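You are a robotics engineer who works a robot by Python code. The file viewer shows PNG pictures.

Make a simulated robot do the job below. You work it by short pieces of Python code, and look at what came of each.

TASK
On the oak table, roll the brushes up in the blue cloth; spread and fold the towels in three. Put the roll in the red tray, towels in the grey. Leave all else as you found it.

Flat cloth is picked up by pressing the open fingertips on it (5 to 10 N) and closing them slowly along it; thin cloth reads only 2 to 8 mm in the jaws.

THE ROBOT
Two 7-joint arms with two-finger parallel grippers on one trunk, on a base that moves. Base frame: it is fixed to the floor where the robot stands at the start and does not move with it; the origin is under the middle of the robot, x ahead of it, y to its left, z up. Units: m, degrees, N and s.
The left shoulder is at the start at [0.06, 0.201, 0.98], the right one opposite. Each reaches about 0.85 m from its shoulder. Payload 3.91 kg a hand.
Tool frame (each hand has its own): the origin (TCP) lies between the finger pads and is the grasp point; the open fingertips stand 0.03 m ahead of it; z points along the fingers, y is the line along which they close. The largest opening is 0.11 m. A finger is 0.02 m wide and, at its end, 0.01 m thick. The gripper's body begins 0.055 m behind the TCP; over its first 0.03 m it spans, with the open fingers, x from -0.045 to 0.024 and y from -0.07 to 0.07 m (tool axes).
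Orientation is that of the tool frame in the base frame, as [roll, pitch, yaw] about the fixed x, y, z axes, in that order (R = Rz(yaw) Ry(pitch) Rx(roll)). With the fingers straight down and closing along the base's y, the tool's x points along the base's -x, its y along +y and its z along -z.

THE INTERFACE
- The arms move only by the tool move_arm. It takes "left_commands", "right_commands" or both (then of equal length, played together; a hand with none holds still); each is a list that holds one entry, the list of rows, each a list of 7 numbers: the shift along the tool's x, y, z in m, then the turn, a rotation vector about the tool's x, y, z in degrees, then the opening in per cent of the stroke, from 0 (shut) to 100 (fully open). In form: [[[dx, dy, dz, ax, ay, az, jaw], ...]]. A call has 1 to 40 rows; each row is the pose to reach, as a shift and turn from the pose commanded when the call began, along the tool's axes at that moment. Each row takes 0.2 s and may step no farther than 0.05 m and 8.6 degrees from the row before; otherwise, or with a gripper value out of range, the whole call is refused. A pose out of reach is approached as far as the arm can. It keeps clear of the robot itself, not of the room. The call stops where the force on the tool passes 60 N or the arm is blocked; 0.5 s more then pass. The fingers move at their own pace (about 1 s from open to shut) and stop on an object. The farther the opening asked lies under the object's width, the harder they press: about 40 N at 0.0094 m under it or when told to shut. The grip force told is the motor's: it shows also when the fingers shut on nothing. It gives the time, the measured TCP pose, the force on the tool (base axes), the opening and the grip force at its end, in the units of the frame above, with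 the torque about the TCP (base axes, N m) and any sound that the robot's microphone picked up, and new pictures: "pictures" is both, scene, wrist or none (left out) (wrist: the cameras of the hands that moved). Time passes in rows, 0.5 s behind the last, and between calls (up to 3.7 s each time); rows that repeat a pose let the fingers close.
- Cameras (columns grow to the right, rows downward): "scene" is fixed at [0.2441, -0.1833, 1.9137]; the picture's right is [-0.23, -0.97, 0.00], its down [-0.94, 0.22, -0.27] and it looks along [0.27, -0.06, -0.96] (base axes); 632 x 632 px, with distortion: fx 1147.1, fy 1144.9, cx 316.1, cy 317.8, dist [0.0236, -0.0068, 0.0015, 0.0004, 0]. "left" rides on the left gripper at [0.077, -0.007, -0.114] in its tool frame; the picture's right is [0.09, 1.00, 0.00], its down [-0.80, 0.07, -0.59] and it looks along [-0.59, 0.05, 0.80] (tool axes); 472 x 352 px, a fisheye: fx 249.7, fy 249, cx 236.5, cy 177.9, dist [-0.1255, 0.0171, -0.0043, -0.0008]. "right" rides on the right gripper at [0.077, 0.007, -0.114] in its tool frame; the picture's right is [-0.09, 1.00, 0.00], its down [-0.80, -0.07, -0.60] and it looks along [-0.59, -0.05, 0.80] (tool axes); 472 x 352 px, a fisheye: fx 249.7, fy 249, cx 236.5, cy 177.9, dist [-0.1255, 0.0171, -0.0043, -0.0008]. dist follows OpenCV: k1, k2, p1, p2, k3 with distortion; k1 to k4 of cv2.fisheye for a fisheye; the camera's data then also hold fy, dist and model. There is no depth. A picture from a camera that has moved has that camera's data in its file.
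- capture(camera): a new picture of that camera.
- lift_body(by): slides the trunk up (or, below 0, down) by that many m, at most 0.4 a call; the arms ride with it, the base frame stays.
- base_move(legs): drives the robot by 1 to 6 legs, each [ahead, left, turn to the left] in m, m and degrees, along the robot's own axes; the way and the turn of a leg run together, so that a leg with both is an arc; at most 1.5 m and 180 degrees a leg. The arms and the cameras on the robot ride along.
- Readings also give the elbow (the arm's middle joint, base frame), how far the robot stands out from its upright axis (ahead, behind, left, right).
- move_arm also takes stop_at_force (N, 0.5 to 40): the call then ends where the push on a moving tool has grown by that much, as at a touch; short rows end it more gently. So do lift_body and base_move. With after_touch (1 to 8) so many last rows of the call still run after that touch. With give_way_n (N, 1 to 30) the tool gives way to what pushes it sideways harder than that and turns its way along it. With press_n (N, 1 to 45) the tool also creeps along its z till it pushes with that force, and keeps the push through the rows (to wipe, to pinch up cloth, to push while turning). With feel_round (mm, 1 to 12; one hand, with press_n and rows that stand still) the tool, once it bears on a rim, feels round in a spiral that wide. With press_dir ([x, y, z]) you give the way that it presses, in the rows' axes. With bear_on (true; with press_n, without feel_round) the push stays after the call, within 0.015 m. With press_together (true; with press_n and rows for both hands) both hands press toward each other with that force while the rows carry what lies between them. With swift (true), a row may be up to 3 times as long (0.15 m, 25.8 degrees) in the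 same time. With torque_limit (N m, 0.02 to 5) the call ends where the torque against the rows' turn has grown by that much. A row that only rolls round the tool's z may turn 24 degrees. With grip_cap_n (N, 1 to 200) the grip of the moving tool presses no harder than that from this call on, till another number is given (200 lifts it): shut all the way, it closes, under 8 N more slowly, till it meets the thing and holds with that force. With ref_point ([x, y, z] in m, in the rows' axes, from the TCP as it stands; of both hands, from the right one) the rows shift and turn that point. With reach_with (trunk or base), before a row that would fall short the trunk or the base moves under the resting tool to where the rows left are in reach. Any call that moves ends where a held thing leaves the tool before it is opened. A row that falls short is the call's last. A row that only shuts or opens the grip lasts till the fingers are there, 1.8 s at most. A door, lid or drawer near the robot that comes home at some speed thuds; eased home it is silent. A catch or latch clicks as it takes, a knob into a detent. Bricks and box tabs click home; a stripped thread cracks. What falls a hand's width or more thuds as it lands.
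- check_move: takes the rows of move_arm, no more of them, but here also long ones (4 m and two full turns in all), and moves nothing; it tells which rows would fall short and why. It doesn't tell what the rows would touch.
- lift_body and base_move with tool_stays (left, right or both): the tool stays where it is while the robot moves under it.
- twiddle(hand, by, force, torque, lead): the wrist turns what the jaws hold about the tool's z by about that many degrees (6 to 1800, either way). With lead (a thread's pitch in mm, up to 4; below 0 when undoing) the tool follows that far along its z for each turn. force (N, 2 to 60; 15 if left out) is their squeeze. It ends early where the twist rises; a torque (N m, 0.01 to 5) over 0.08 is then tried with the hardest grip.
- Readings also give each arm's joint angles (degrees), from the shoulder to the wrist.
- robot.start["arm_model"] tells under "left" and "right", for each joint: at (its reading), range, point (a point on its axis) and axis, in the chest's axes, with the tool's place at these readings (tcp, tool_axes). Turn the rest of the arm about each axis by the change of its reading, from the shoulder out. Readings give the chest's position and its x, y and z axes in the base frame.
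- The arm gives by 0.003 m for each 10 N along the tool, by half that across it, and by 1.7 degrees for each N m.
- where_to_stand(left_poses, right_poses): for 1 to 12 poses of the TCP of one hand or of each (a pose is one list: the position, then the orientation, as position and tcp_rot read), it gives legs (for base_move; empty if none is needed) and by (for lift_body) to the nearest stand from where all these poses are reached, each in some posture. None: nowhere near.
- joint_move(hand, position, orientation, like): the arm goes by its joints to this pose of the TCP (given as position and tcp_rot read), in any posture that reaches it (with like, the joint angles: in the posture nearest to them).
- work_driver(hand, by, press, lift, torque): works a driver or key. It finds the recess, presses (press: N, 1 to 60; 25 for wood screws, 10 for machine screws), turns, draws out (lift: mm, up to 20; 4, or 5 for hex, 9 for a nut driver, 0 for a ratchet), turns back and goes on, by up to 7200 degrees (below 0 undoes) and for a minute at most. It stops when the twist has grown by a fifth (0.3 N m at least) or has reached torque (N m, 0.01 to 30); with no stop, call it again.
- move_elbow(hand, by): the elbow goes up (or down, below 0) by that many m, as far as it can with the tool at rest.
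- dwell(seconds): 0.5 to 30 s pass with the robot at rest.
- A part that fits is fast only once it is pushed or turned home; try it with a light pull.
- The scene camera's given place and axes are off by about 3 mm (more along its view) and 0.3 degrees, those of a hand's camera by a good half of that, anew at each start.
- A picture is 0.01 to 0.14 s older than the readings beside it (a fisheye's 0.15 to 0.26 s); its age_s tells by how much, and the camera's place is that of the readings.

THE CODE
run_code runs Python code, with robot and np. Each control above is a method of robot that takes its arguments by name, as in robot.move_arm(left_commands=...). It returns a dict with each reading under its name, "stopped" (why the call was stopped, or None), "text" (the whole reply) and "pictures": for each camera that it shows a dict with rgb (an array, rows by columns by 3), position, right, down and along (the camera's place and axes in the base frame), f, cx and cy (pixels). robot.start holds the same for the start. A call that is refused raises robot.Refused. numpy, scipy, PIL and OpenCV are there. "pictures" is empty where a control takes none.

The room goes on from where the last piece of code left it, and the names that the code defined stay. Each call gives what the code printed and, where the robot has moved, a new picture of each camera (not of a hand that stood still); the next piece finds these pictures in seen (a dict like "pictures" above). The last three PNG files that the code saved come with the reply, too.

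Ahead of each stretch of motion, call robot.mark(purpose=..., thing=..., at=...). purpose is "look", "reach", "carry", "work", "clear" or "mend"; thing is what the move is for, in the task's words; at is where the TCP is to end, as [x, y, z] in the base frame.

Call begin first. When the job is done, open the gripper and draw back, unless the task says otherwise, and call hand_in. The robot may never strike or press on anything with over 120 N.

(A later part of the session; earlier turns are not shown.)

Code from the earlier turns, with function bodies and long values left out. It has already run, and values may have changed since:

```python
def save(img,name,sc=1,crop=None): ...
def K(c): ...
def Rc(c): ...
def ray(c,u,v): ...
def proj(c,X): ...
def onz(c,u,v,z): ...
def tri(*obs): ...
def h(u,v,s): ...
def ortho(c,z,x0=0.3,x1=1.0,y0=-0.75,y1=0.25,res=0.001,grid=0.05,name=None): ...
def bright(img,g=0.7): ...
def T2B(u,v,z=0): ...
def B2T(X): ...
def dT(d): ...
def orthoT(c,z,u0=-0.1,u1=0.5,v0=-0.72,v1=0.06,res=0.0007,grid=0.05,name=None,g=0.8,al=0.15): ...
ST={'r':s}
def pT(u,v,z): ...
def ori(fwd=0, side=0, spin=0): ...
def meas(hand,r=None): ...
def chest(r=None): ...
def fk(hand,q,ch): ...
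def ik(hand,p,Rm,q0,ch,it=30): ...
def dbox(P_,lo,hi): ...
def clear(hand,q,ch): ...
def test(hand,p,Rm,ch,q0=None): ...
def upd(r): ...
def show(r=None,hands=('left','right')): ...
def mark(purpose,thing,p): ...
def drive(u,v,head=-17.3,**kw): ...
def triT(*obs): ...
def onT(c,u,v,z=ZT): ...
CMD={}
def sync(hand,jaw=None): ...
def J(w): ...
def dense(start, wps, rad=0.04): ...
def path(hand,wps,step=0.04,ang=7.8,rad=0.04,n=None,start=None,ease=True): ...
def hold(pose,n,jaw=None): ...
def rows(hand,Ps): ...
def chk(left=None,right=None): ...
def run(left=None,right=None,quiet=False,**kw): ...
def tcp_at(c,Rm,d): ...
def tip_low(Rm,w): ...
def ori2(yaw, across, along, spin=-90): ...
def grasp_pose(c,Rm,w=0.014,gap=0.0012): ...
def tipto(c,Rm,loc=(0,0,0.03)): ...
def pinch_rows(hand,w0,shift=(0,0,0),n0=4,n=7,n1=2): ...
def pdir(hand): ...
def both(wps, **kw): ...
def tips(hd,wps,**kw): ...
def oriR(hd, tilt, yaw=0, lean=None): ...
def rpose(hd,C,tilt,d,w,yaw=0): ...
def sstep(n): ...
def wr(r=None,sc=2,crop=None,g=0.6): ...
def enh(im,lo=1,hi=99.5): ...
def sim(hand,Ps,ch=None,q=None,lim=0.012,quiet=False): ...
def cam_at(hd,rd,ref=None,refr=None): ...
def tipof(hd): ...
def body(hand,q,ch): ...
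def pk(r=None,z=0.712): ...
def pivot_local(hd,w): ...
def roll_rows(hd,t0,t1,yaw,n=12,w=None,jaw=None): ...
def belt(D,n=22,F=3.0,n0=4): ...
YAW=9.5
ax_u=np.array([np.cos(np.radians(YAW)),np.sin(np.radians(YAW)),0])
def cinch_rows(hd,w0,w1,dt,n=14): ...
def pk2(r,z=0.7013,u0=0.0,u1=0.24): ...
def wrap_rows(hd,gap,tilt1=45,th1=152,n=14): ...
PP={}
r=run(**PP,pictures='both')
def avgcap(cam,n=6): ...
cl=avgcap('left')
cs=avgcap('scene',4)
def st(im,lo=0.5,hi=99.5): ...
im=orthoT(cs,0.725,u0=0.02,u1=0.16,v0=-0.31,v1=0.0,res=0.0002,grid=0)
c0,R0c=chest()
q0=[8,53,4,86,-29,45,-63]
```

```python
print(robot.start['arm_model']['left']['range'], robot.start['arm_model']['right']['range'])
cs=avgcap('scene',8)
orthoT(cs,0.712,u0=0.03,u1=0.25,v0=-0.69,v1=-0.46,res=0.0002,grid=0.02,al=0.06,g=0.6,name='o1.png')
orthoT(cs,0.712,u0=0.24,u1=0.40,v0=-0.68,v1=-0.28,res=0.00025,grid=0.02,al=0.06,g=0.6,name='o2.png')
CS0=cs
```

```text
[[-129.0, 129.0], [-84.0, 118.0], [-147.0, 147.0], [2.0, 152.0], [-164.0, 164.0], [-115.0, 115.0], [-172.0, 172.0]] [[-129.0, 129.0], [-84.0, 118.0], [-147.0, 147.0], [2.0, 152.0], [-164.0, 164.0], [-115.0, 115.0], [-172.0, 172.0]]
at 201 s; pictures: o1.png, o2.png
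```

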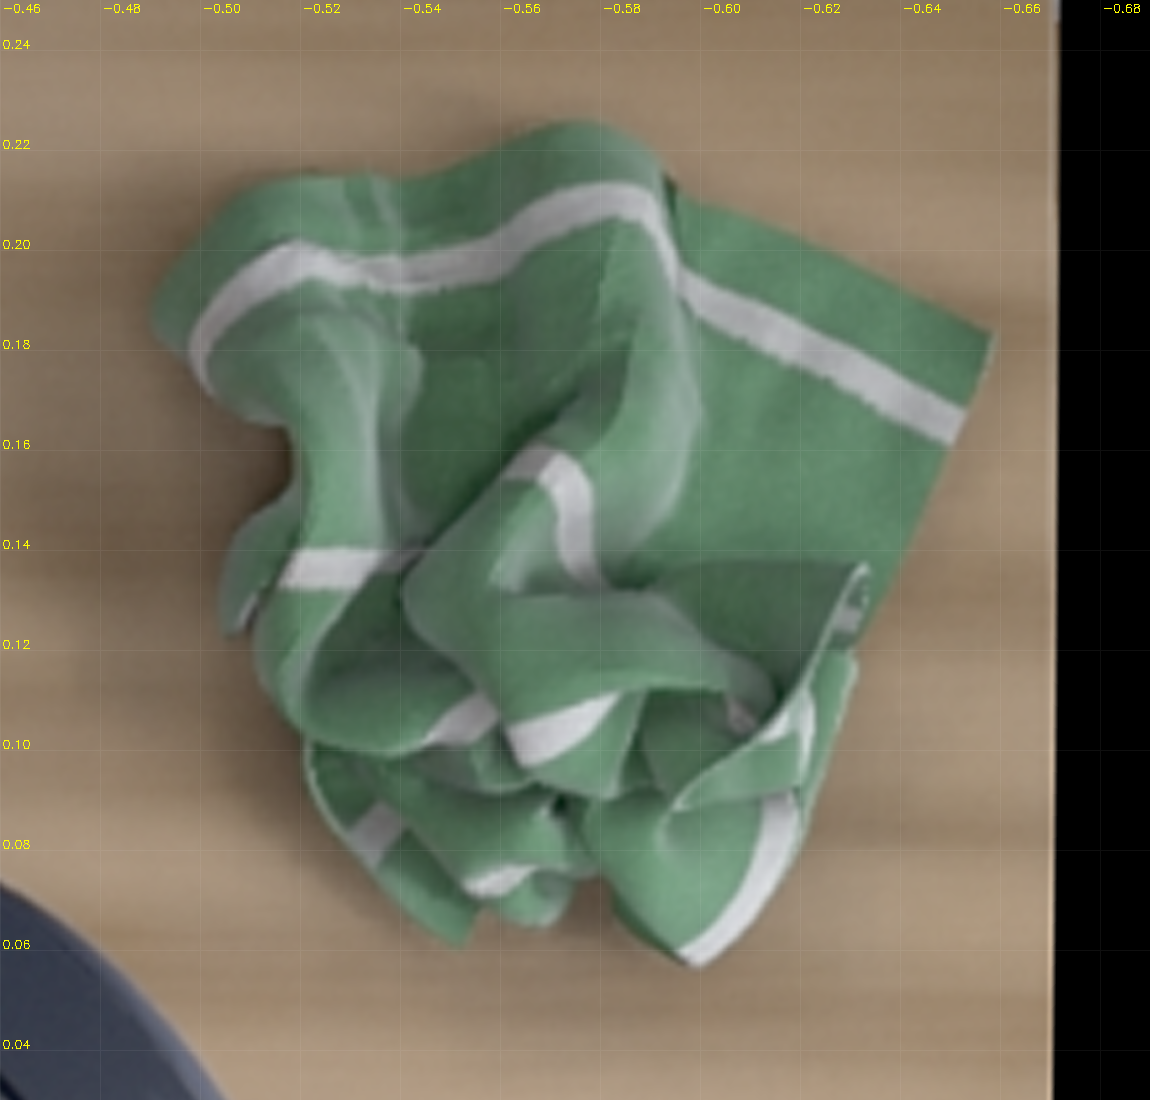

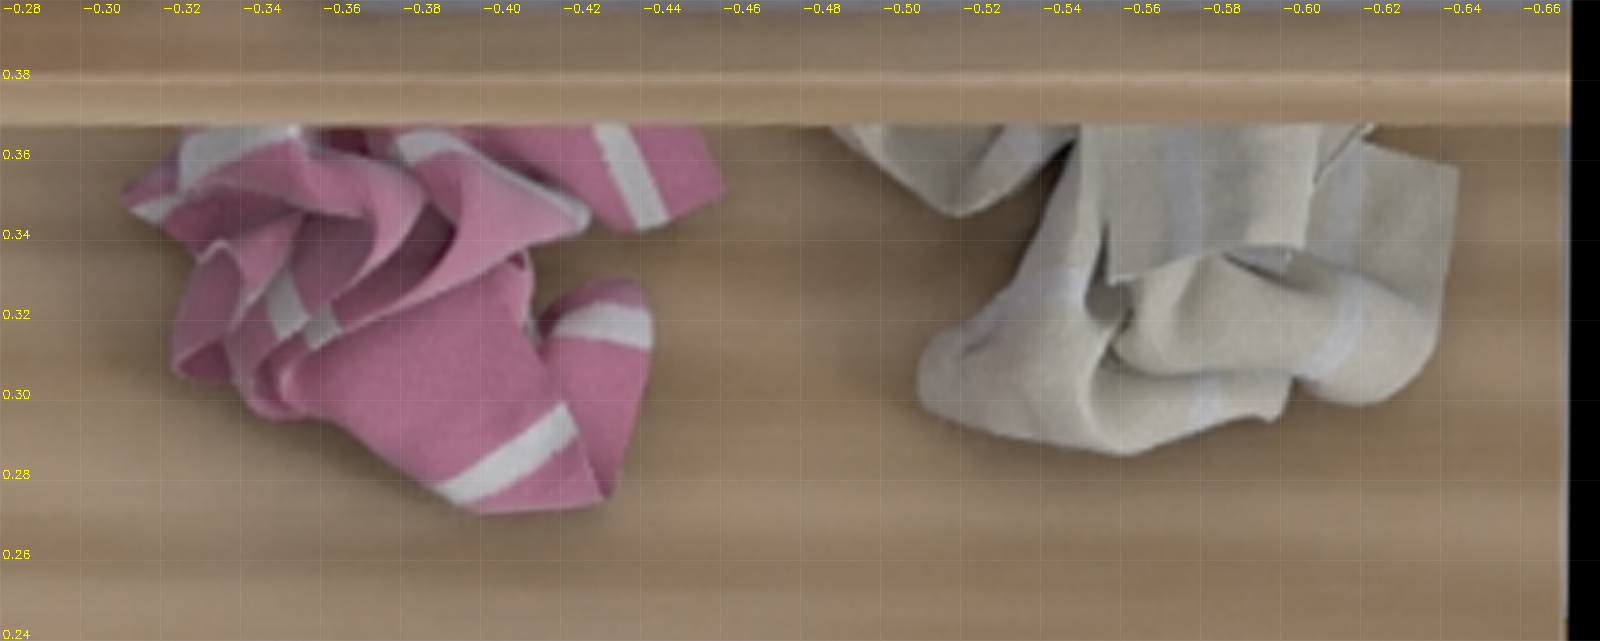

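```python
RL=oriR('left',2,YAW,0); RR=oriR('right',8,-25,5)
tl=tipof('left'); tr=tipof('right')
PL=tips('left',[(tl+[0.005,-0.01,0.015],CMD['left'][1],J(0.05)),([0.080,-0.138,0.765],RL,J(0.086)),([0.082,-0.139,0.738],RL,J(0.086))],n=14,rad=0.02)
PR=tips('right',[(tr+[0.0,-0.04,0.04],CMD['right'][1],J(0.03)),([0.12,-0.52,0.82],oriR('right',15,-15,5),J(0.03)),([0.168,-0.635,0.785],RR,J(0.03))],n=14,rad=0.06)
chk(left=PL,right=PR)
mark('reach','roll of blue cloth',PL[-1][0])
r=run(left=PL,right=PR,pictures='both'); wr(r)
```

```text
sim left 14 rows; min clr shelf/table/wall [0.097 0.102 0.295] at [11  0 12] err 0.0001 q [-11, 45, -4, 103, -31, 36, -47]
 sim right 14 rows; min clr shelf/table/wall [0.042 0.097 0.215] at [13  0 13] err 0.0002 q [22, 40, 8, 84, -29, 45, -65]
 check: every row is in reach
t 205.1 stopped: None chest [-0.383 -0.28   0.981]
  left p [ 0.0817 -0.1385  0.768 ] z [ 0.04  0.   -1.  ] y [0.99 0.16 0.04] F [-0.3  0.   0. ] w 0.0853 gf 0.0 q [-10, 45, -4, 104, -32, 36, -46] clr (0.101, 0.121, 0.296)
  right p [ 0.1633 -0.6347  0.8149] z [ 0.17  0.02 -0.99] y [-0.9   0.41 -0.14] F [-0.2  0.6 -0.3] w 0.0306 gf 0.1 q [-22, 61, -71, 85, -125, -55, 60] clr (0.032, 0.158, 0.216)
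  > left joints allow a turn about the tool's z of: [150.0, -290.0]
  > right joints allow a turn about the tool's z of: [120.0, -250.0]
at 205 s; pictures: scene, right, left, w.png
```

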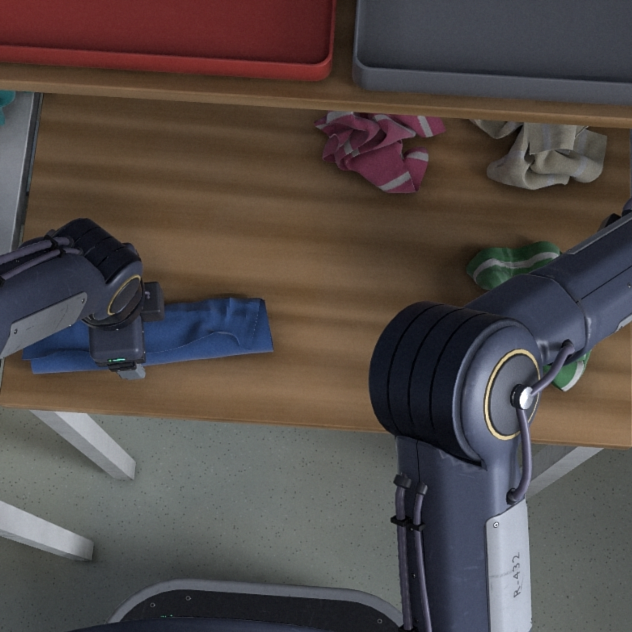

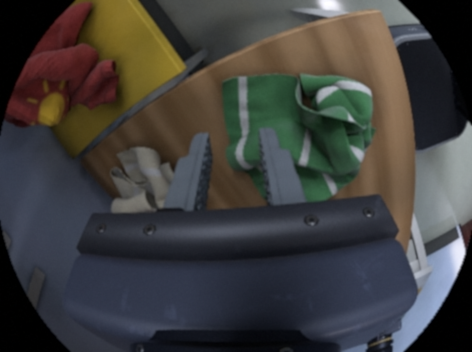

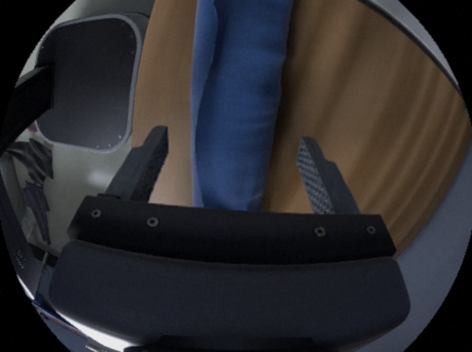

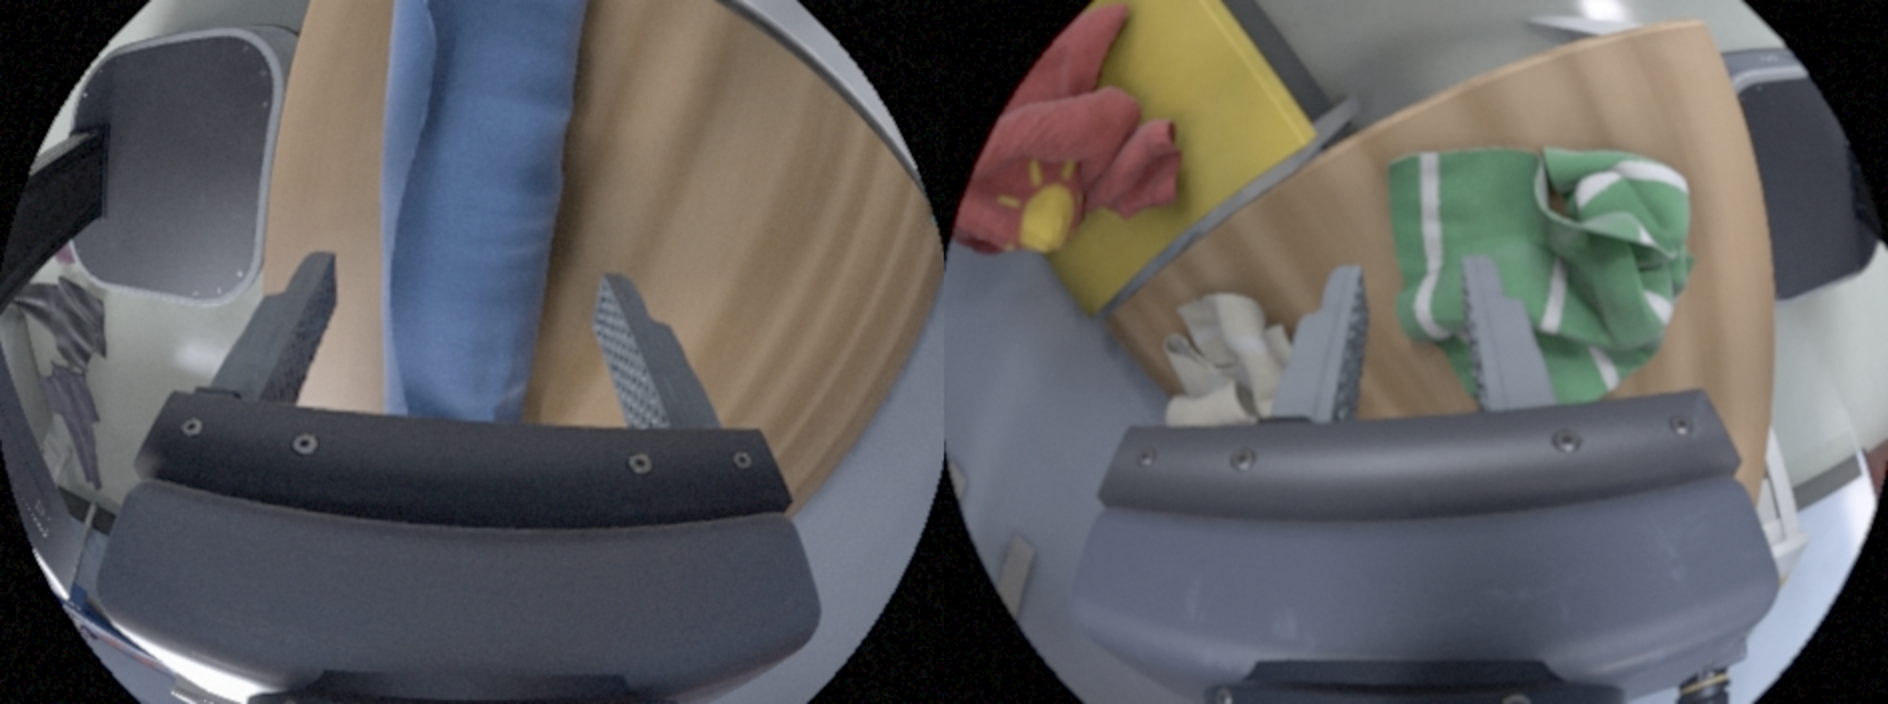

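```python
Rm=oriR('left',0,YAW,0); p=np.array([0.0825,-0.139,0]); p[2]=0.7008-tip_low(Rm,0.07)
PL=path('left',[(p,Rm,J(0.078))],step=0.015,n=4)
PL+=[[p,Rm,J(w)] for w in (0.068,0.058,0.048,0.04,0.03)]+hold([p,Rm,0.],2)
r=run(left=PL,grip_cap_n=9,pictures='both'); wr(r)
```

```text
t 215.4 stopped: None chest [-0.383 -0.28   0.981]
  left p [ 0.0822 -0.1389  0.731 ] z [-0.  0. -1.] y [ 0.99  0.17 -0.  ] F [-0.1 -0.1  0.2] w 0.0326 gf 8.4 q [-8, 51, -4, 101, -32, 34, -47] clr (0.11, 0.086, 0.292)
  > left joints allow a turn about the tool's z of: [150.0, -290.0]
  > heard: thud
at 215 s; pictures: scene, left, w.png
```

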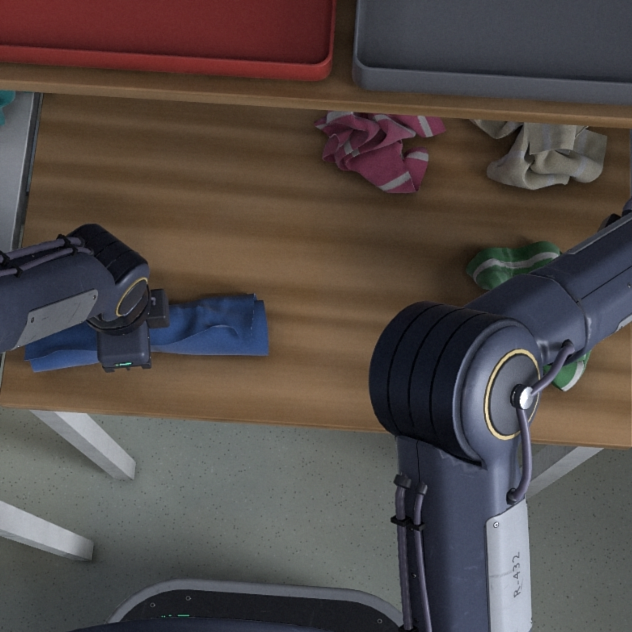

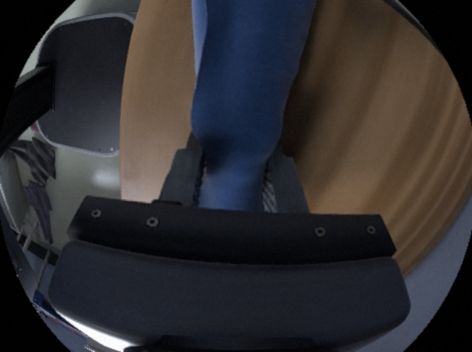

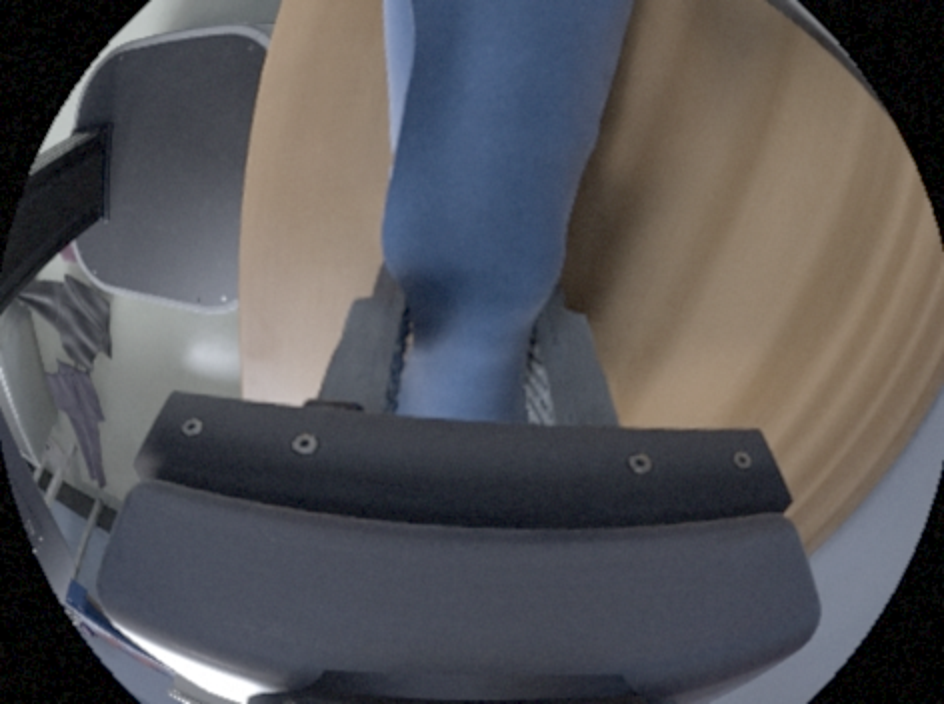

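```python
F0=np.array(ST['r']['left_ft_force'])
p,Rm,_=CMD['left']
PL=path('left',[(p+[0,0,0.06],oriR('left',5,7,0),0.)],step=0.015)
mark('carry','roll of blue cloth',[0.30,-0.16,1.08])
r=run(left=PL+hold(PL[-1],0),pictures='both'); wr(r); print(F0,r['left_ft_force'],r['left_ft_torque'] if 'left_ft_torque' in r else [k for k in r])
save(bright(r['pictures']['scene']['rgb']),'s.png',2,(0,200,400,632))
```

```text
t 216.9 stopped: None chest [-0.383 -0.28   0.981]
  left p [ 0.0822 -0.1386  0.7912] z [ 0.09  0.01 -1.  ] y [0.99 0.12 0.09] F [-0.2 -0.2 -0.9] w 0.0289 gf 10.2 q [-12, 41, -3, 106, -33, 36, -47] clr (0.104, 0.14, 0.299)
  > left joints allow a turn about the tool's z of: [150.0, -300.0]
[-0.1 -0.1  0.2] [-0.2, -0.1, -0.9] ['stopped', 'text', 'time_s', 'left_position', 'left_tcp_rot', 'left_ft_force', 'left_torque', 'left_grip_width', 'left_grip_force', 'left_joint angles', 'left_elbow', 'right_position', 'right_tcp_rot', 'right_ft_force', 'right_torque', 'right_grip_width', 'right_grip_force', 'right_joint angles', 'right_elbow', "left joints allow a turn about the tool's z of", 'trunk travel left (down, up)', 'robot x, y, heading', 'stands out', 'chest position', 'chest axes', 'pictures']
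at 217 s; pictures: scene, left, w.png, s.png
```

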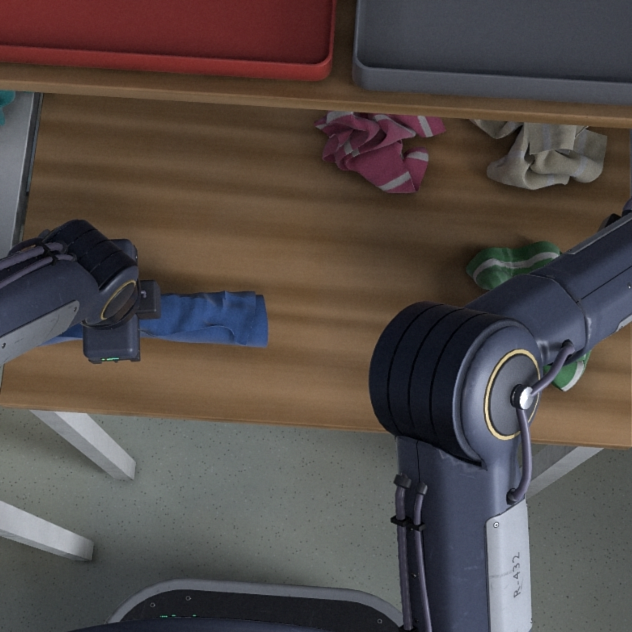

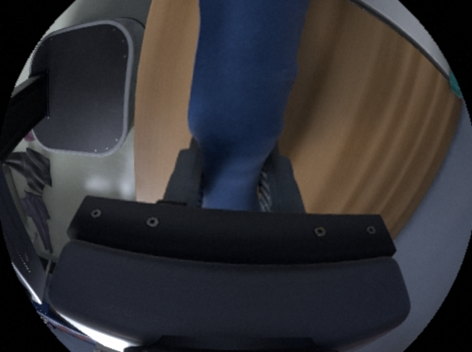

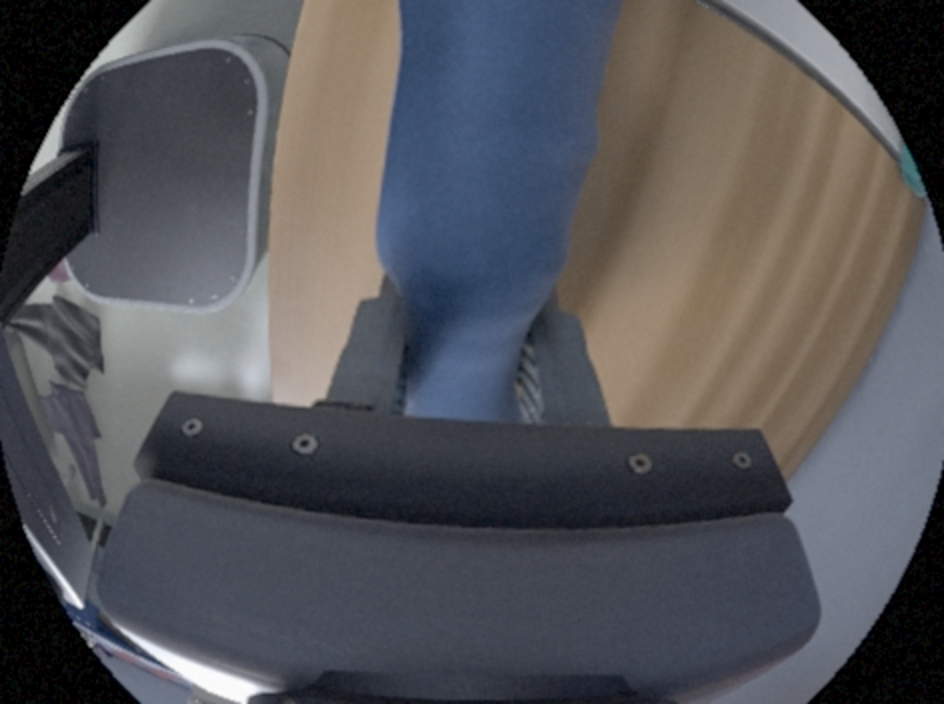

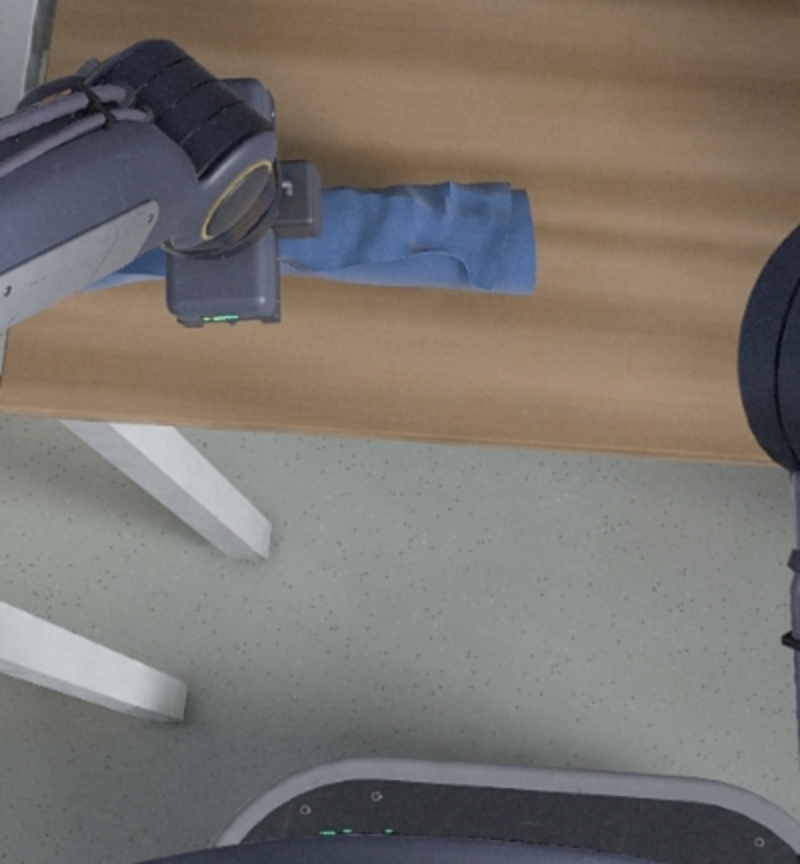

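```python
PL=path('left',[([0.085,-0.145,1.06],oriR('left',24,2,0),0.),([0.15,-0.155,1.175],oriR('left',32,0,0),0.)],step=0.036,rad=0.07)
chk(left=PL)
r=run(left=PL,pictures='both'); wr(r)
c=r['pictures']['left']; print(B2T(np.array(c['position'])))
orthoT(c,1.07,u0=0.15,u1=0.5,v0=-0.45,v1=0.08,res=0.0006,name='o1.png',g=0.55)
```

```text
sim left 13 rows; min clr shelf/table/wall [0.078 0.157 0.27 ] at [ 4  0 12] err 0.0002 q [-25, 18, 4, 72, -34, 71, -60]
 check: every row is in reach
t 219.9 stopped: None chest [-0.383 -0.28   0.981]
  left p [ 0.1504 -0.1567  1.1745] z [ 0.52  0.01 -0.85] y [ 0.85 -0.01  0.52] F [ 0.4 -0.4 -0.9] w 0.0267 gf 8.7 q [-25, 18, 5, 72, -35, 72, -60] clr (0.178, 0.369, 0.271)
  > left joints allow a turn about the tool's z of: [110.0, -240.0]
[ 0.08498682 -0.0798389   1.2693    ]
at 220 s; pictures: scene, left, w.png, o1.png
```

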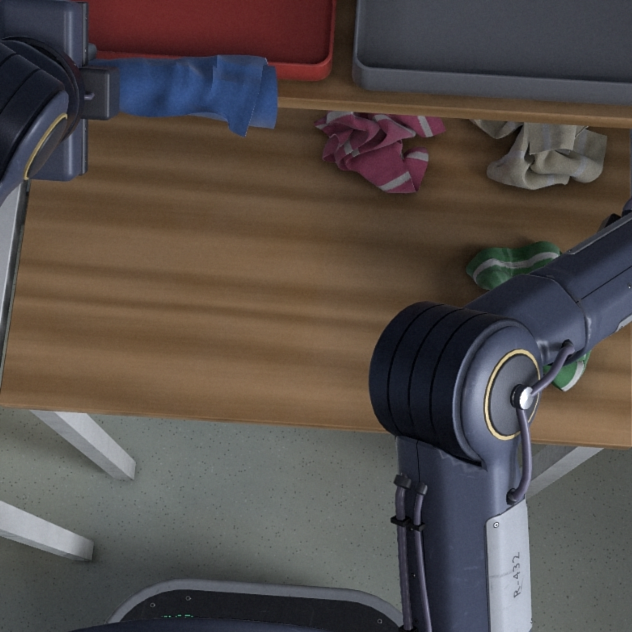

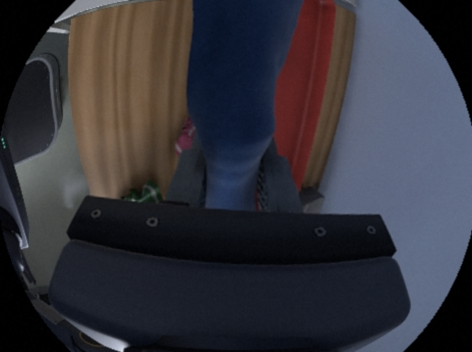

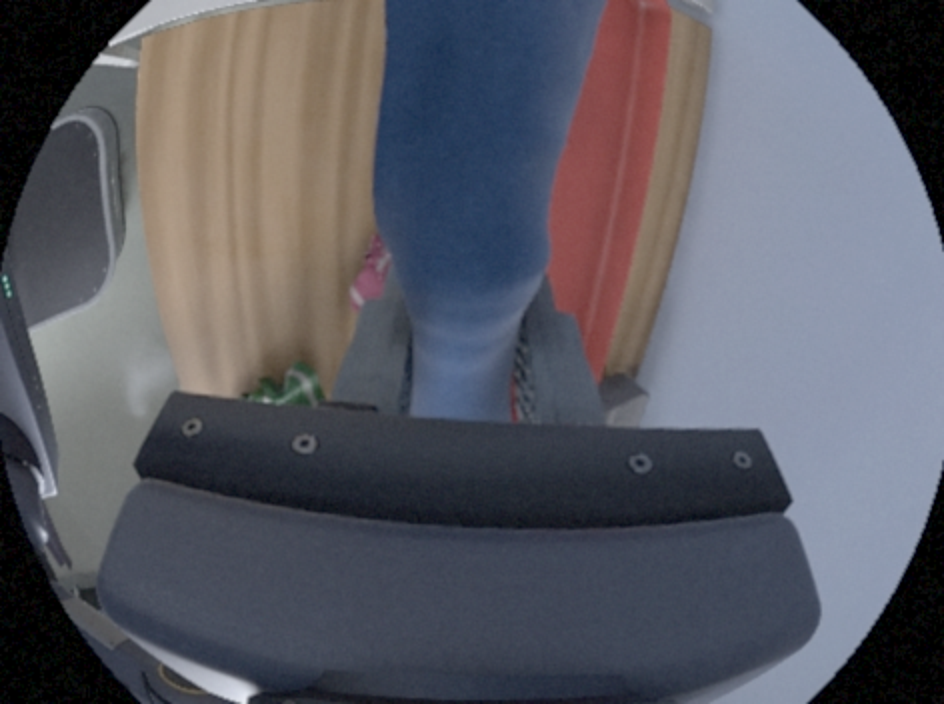

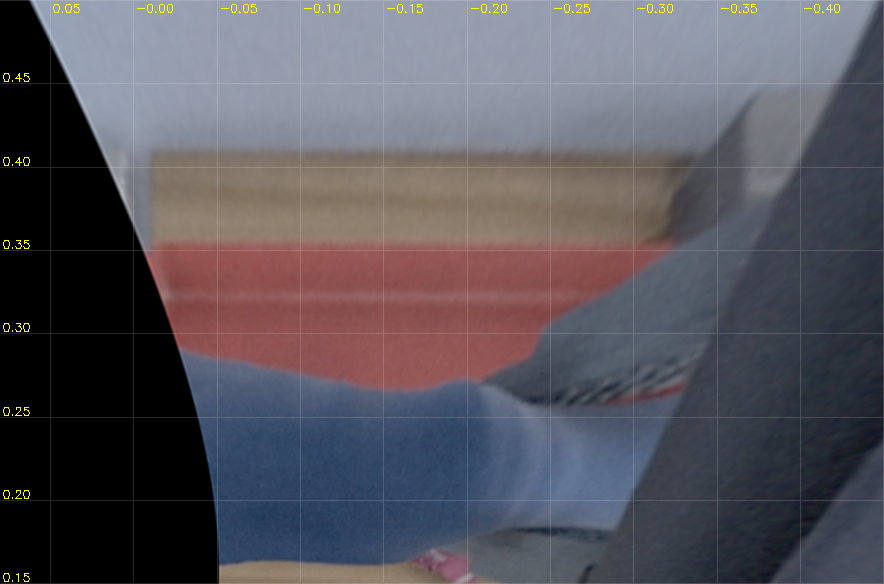

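```python
Rm=oriR('left',22,0,0)
PL=tips('left',[([0.285,-0.163,1.135],Rm,0.),([0.297,-0.163,1.072],Rm,0.)],step=0.03,rad=0.04)
chk(left=PL)
r=run(left=PL,pictures='both'); wr(r)
c=r['pictures']['left']
orthoT(c,1.07,u0=0.18,u1=0.42,v0=-0.3,v1=0.05,res=0.0004,name='o1.png',g=0.55)
```

```text
sim left 8 rows; min clr shelf/table/wall [0.051 0.368 0.12 ] at [7 5 7] err 0.0001 q [-18, 49, 5, 34, -30, 83, -73]
 check: every row is in reach
t 222.2 stopped: None chest [-0.383 -0.28   0.981]
  left p [ 0.2864 -0.1623  1.1005] z [ 0.38 -0.   -0.93] y [0.93 0.   0.38] F [ 0.5 -0.2 -0.7] w 0.0267 gf 9.0 q [-17, 48, 5, 35, -29, 82, -73] clr (0.052, 0.369, 0.122)
  > left joints allow a turn about the tool's z of: [100.0, -260.0]
at 222 s; pictures: scene, left, w.png, o1.png
```

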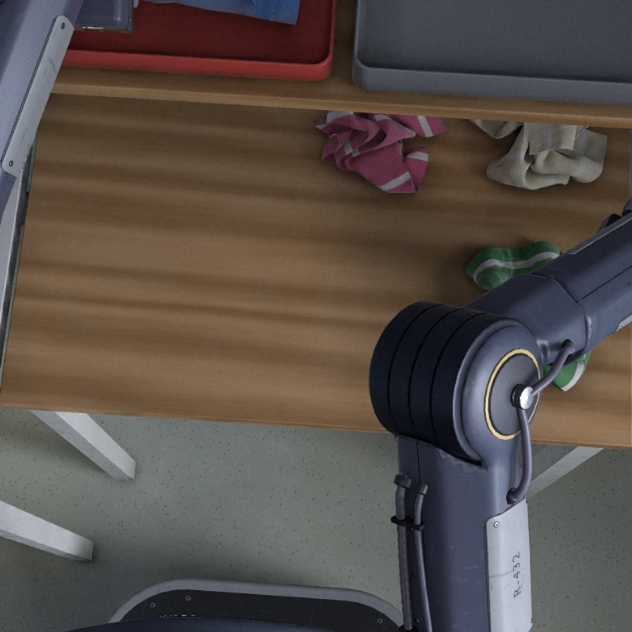

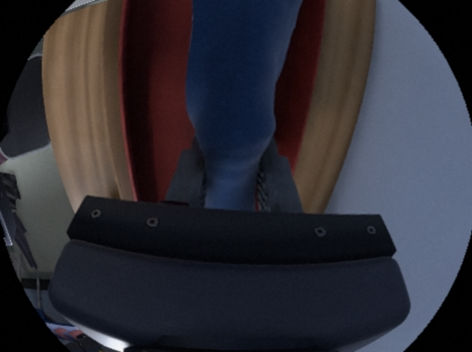

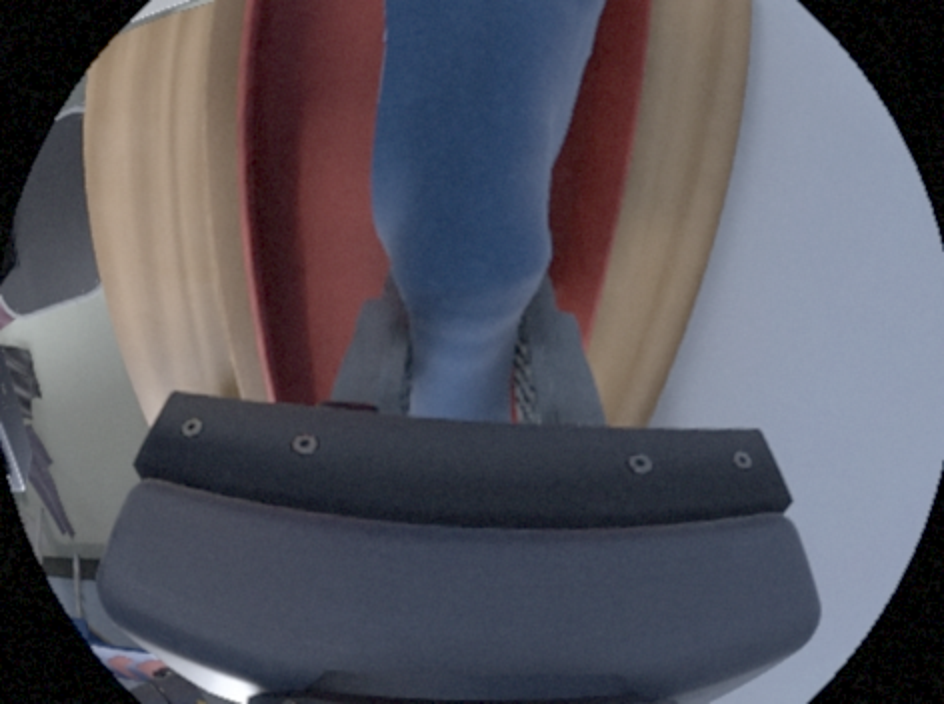

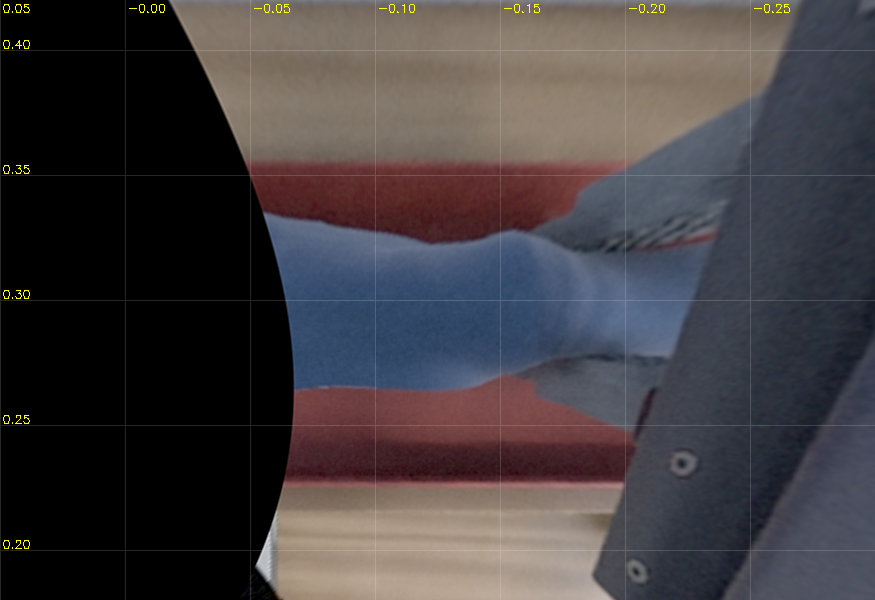

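```python
p,Rm,_=CMD['left']
PL=[[p+[0,0,-dz],Rm,0.] for dz in (0.005,0.010,0.014,0.017,0.020,0.023)]
r=run(left=PL,stop_at_force=2.5,pictures='none'); p,Rm,_=CMD['left']; print(tipof('left'),p[2]+tip_low(Rm,0.027))
```

```text
t 223.6 stopped: stopped in row 5 (left hand): the force on the tool changed by as much as was asked; the commanded pose now lies on the row's line, as far along as the tool got chest [-0.383 -0.28   0.981]
  left p [ 0.2869 -0.1626  1.0884] z [ 0.38 -0.   -0.92] y [0.92 0.   0.38] F [ 0.5 -0.   0.1] w 0.0264 gf 8.2 q [-17, 48, 5, 38, -29, 79, -72] clr (0.043, 0.369, 0.121)
  > left joints allow a turn about the tool's z of: [100.0, -260.0]
  > stopped in row 5 (left hand): the force on the tool changed by as much as was asked; the commanded pose now lies on the row's line, as far along as the tool got
[ 0.29837454 -0.1627729   1.060664  ] 1.0516566084675663
at 224 s; pictures: scene, left
```

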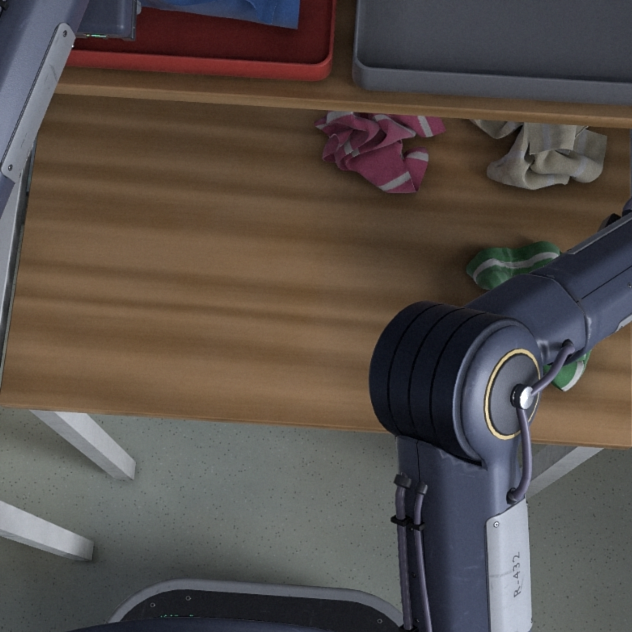

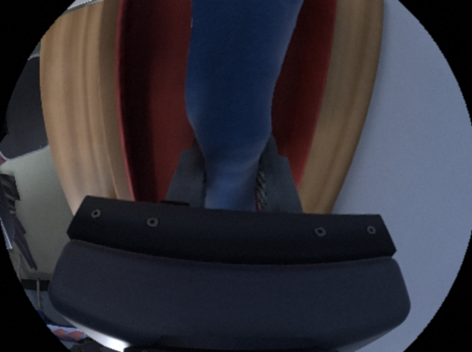

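```python
p,Rm,_=CMD['left']; w0=0.0265
PL=[[p+[0,0,0.001+0.5*(w-w0)*0.38],Rm,J(w)] for w in (0.03,0.036,0.043,0.05,0.057,0.063,0.066)]
p1=PL[-1][0]
PL+=path('left',[(p1-Rm[:,2]*0.05,Rm,J(0.066)),([0.215,-0.16,1.19],oriR('left',26,0,0),J(0.075))],step=0.025,start=PL[-1],rad=0.03)
sim('left',PL)
mark('clear','roll of blue cloth',PL[-1][0])
r=run(left=PL,grip_cap_n=30,pictures='both'); wr(r)
c=r['pictures']['left']
orthoT(c,1.065,u0=0.18,u1=0.42,v0=-0.36,v1=0.05,res=0.0004,name='o1.png',g=0.55)
```

```text
sim left 13 rows; min clr shelf/table/wall [0.042 0.368 0.119] at [0 6 0] err 0.0001 q [-23, 34, 5, 44, -31, 85, -70]
t 226.6 stopped: None chest [-0.383 -0.28   0.981]
  left p [ 0.2147 -0.1608  1.19  ] z [ 0.44  0.   -0.9 ] y [0.9  0.   0.44] F [ 0.3 -0.3  0. ] w 0.0748 gf 0.1 q [-23, 34, 4, 44, -31, 86, -70] clr (0.162, 0.369, 0.198)
  > left joints allow a turn about the tool's z of: [110.0, -250.0]
at 227 s; pictures: scene, left, w.png, o1.png
```

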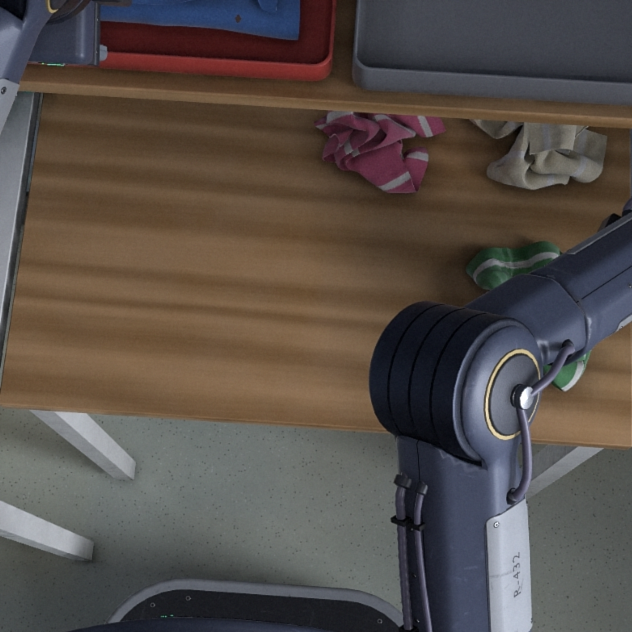

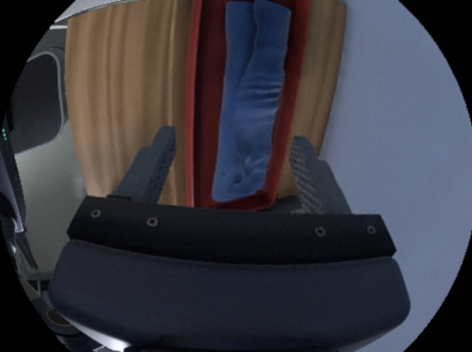

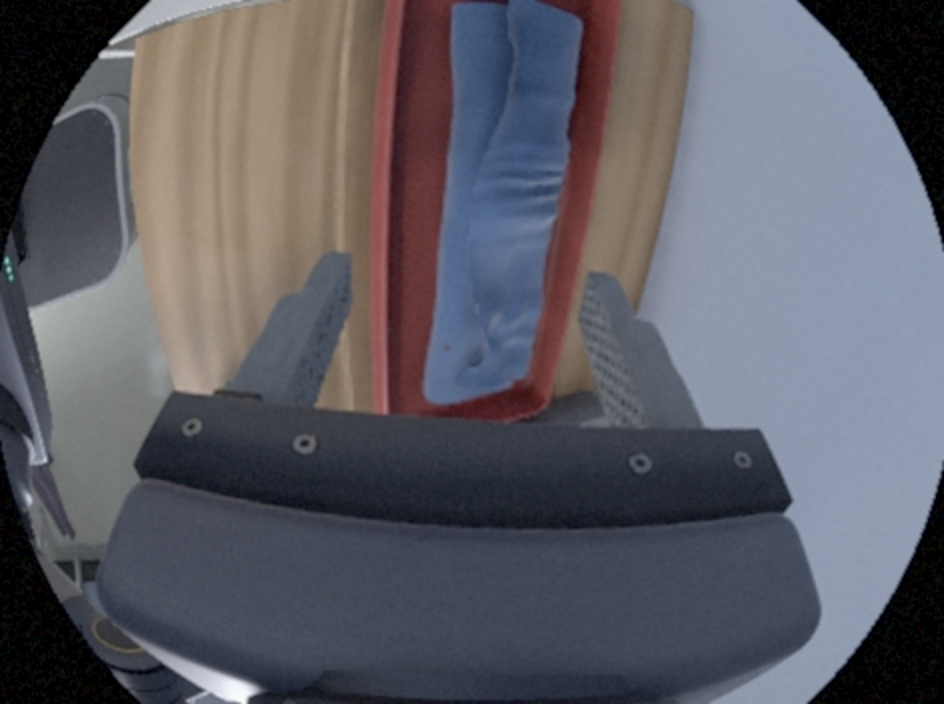

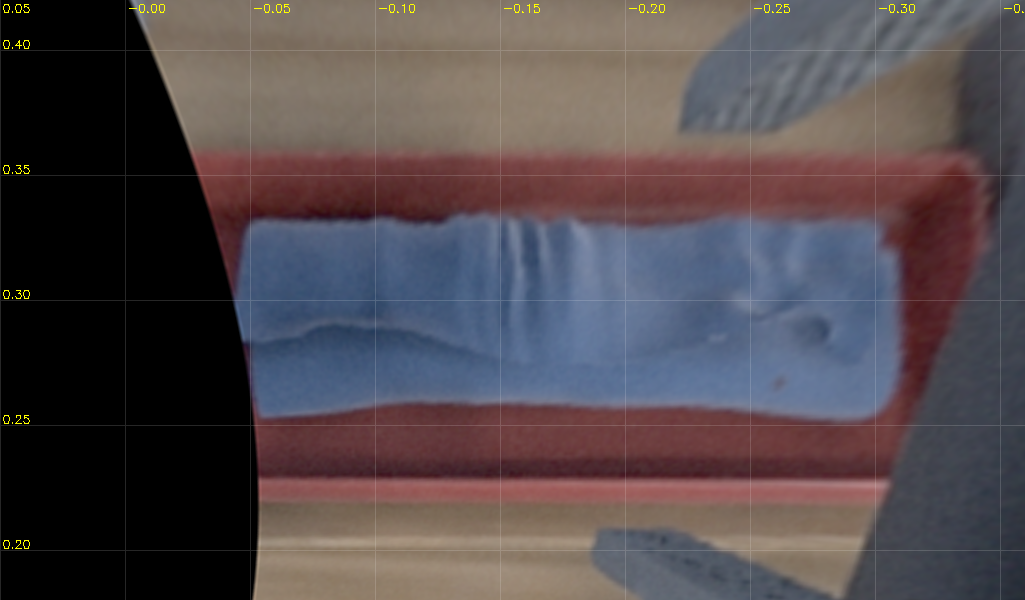

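```python
print('elbows',B2T(np.array(ST['r']['right_elbow'])),B2T(np.array(ST['r']['left_elbow'])))
cr=avgcap('right',4)
orthoT(cr,0.7015,u0=0.03,u1=0.25,v0=-0.70,v1=-0.48,res=0.0003,grid=0.02,al=0.08,g=0.7,name='o1.png')
def simq(hd,Ps,q=None,ch=None,every=2):
    ch=ch or chest(); q=np.array(ST['r'][hd+'_joint angles'] if q is None else q,float)
    for i,(p,Rm,j) in enumerate(Ps):
        q,e=ik(hd,p,Rm,q,ch)
        if i%every==0 or i==len(Ps)-1: print(i,p.round(3),q.round().astype(int).tolist(),round(e,4),'elb',fk(hd,q,ch)[2][3].round(2),clear(hd,q,ch))
    return q
PR=tips('right',[([0.172,-0.64,0.702],oriR('right',2,-25,3)),([0.10,-0.58,0.85],oriR('right',10,-10,10)),([0.08,-0.42,1.10],oriR('right',25,0,35))])
simq('right',PR)
```

```text
elbows [-0.05129485 -0.43388229  1.172     ] [-0.15097748 -0.05330854  1.27      ]
0 [ 0.165 -0.636  0.793] [-19, 64, -69, 82, -125, -56, 61] 0.0 elb [-0.04 -0.44  1.15] (0.026, 0.138, 0.211)
2 [ 0.147 -0.623  0.777] [-19, 64, -67, 86, -125, -55, 55] 0.0 elb [-0.04 -0.44  1.16] (0.043, 0.125, 0.228)
4 [ 0.112 -0.597  0.845] [-30, 52, -71, 97, -128, -54, 47] 0.0 elb [-0.09 -0.43  1.22] (0.077, 0.185, 0.271)
6 [ 0.091 -0.563  0.914] [-41, 41, -77, 102, -133, -58, 45] 0.0 elb [-0.16 -0.43  1.27] (0.074, 0.246, 0.3)
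8 [ 0.084 -0.522  0.982] [-53, 33, -83, 102, -136, -64, 48] 0.0 elb [-0.22 -0.44  1.3 ] (0.082, 0.304, 0.315)
10 [ 0.077 -0.481  1.05 ] [-66, 26, -88, 99, -137, -69, 53] 0.0 elb [-0.26 -0.46  1.31] (0.107, 0.362, 0.322)
12 [ 0.071 -0.443  1.112] [-76, 22, -93, 95, -136, -72, 57] 0.0 elb [-0.3  -0.47  1.32] (0.14, 0.37, 0.329)
13 [ 0.07  -0.437  1.122] [-78, 21, -93, 94, -136, -73, 58] 0.0002 elb [-0.3  -0.48  1.32] (0.147, 0.37, 0.33)
at 227 s; pictures: o1.png
```

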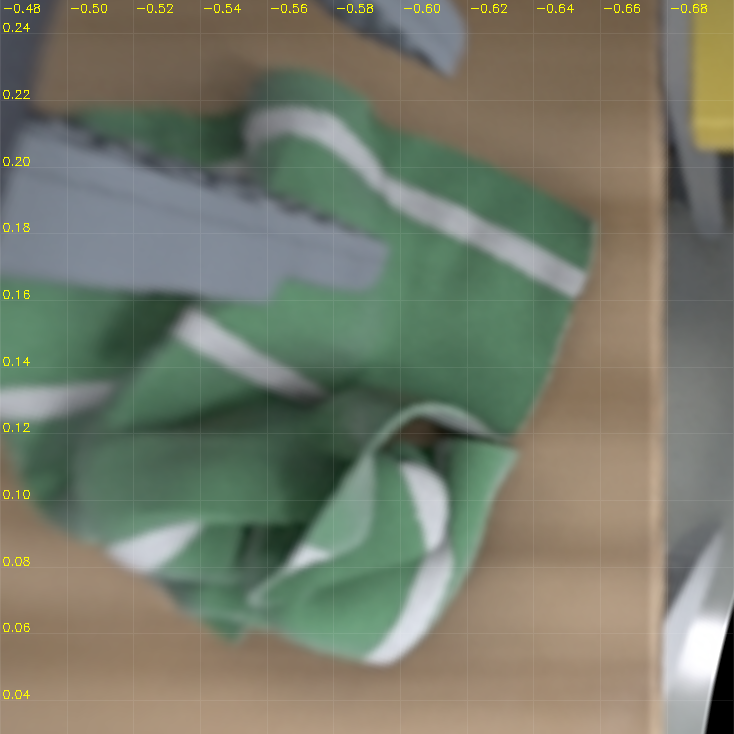

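```python
RR=oriR('right',0,-25,2); p=tipto([0.1794,-0.641,0],RR); p[2]=0.7025-tip_low(RR,0.028)
PR=path('right',[(p+[-0.003,0,0.025],RR,J(0.028)),(p,RR,J(0.028))],step=0.02,rad=0.02,n=7)
def oriZ(zd,xd):
    z=np.array(zd,float); z/=np.linalg.norm(z); x=np.array(xd,float); x-=z*(x@z); x/=np.linalg.norm(x); return np.stack([x,np.cross(z,x),z],1)
RL=oriR('left',15,0,35)
PL=path('left',[([0.09,-0.15,1.17],oriR('left',26,0,8),J(0.05)),([0.05,-0.14,0.95],RL,J(0.04))],step=0.04,rad=0.08)
simq('left',PL,every=3)
PR=hold(CMD['right'],0)+path('right',[(p+[-0.003,0,0.025],RR,J(0.028)),(p,RR,J(0.028))],step=0.02,rad=0.02,n=len(PL))
chk(left=PL,right=PR)
mark('reach','green towel',p)
r=run(left=PL,right=PR,pictures='both'); wr(r)
```

```text
0 [ 0.194 -0.159  1.187] [-23, 30, 5, 52, -30, 83, -68] 0.0 elb [-0.17 -0.04  1.28] (0.163, 0.369, 0.217)
3 [ 0.093 -0.149  1.141] [-17, 9, 7, 85, -19, 68, -67] 0.0 elb [-0.27  0.02  1.3 ] (0.161, 0.369, 0.314)
6 [ 0.064 -0.144  1.03 ] [-6, 7, 4, 105, 3, 50, -88] 0.0 elb [-0.28  0.03  1.3 ] (0.11, 0.344, 0.333)
9 [ 0.05 -0.14  0.95] [5, 14, 4, 113, 22, 43, -113] 0.0 elb [-0.24  0.04  1.29] (0.11, 0.263, 0.34)
 sim left 10 rows; min clr shelf/table/wall [0.103 0.263 0.217] at [7 9 0] err 0.0 q [5, 14, 4, 113, 22, 43, -113]
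 sim right 10 rows; min clr shelf/table/wall [0.017 0.087 0.189] at [3 9 9] err 0.0002 q [-12, 73, -67, 71, -126, -61, 67]
 check: every row is in reach
t 228.9 stopped: None chest [-0.384 -0.279  0.981]
  left p [ 0.0499 -0.1394  0.9497] z [ 0.22 -0.57 -0.79] y [0.97 0.01 0.26] F [ 0.6 -0.   0.5] w 0.0407 gf 0.0 q [5, 13, 4, 113, 22, 43, -113] clr (0.112, 0.264, 0.343)
  right p [ 0.1785 -0.6423  0.7327] z [ 0.02  0.03 -1.  ] y [-0.91  0.42 -0.  ] F [-0.2  0.8 -0.2] w 0.0276 gf 0.1 q [-12, 73, -67, 71, -126, -60, 67] clr (0.045, 0.088, 0.191)
  > left joints allow a turn about the tool's z of: [130.0, -300.0]
  > right joints allow a turn about the tool's z of: [110.0, -250.0]
at 229 s; pictures: scene, right, left, w.png
```

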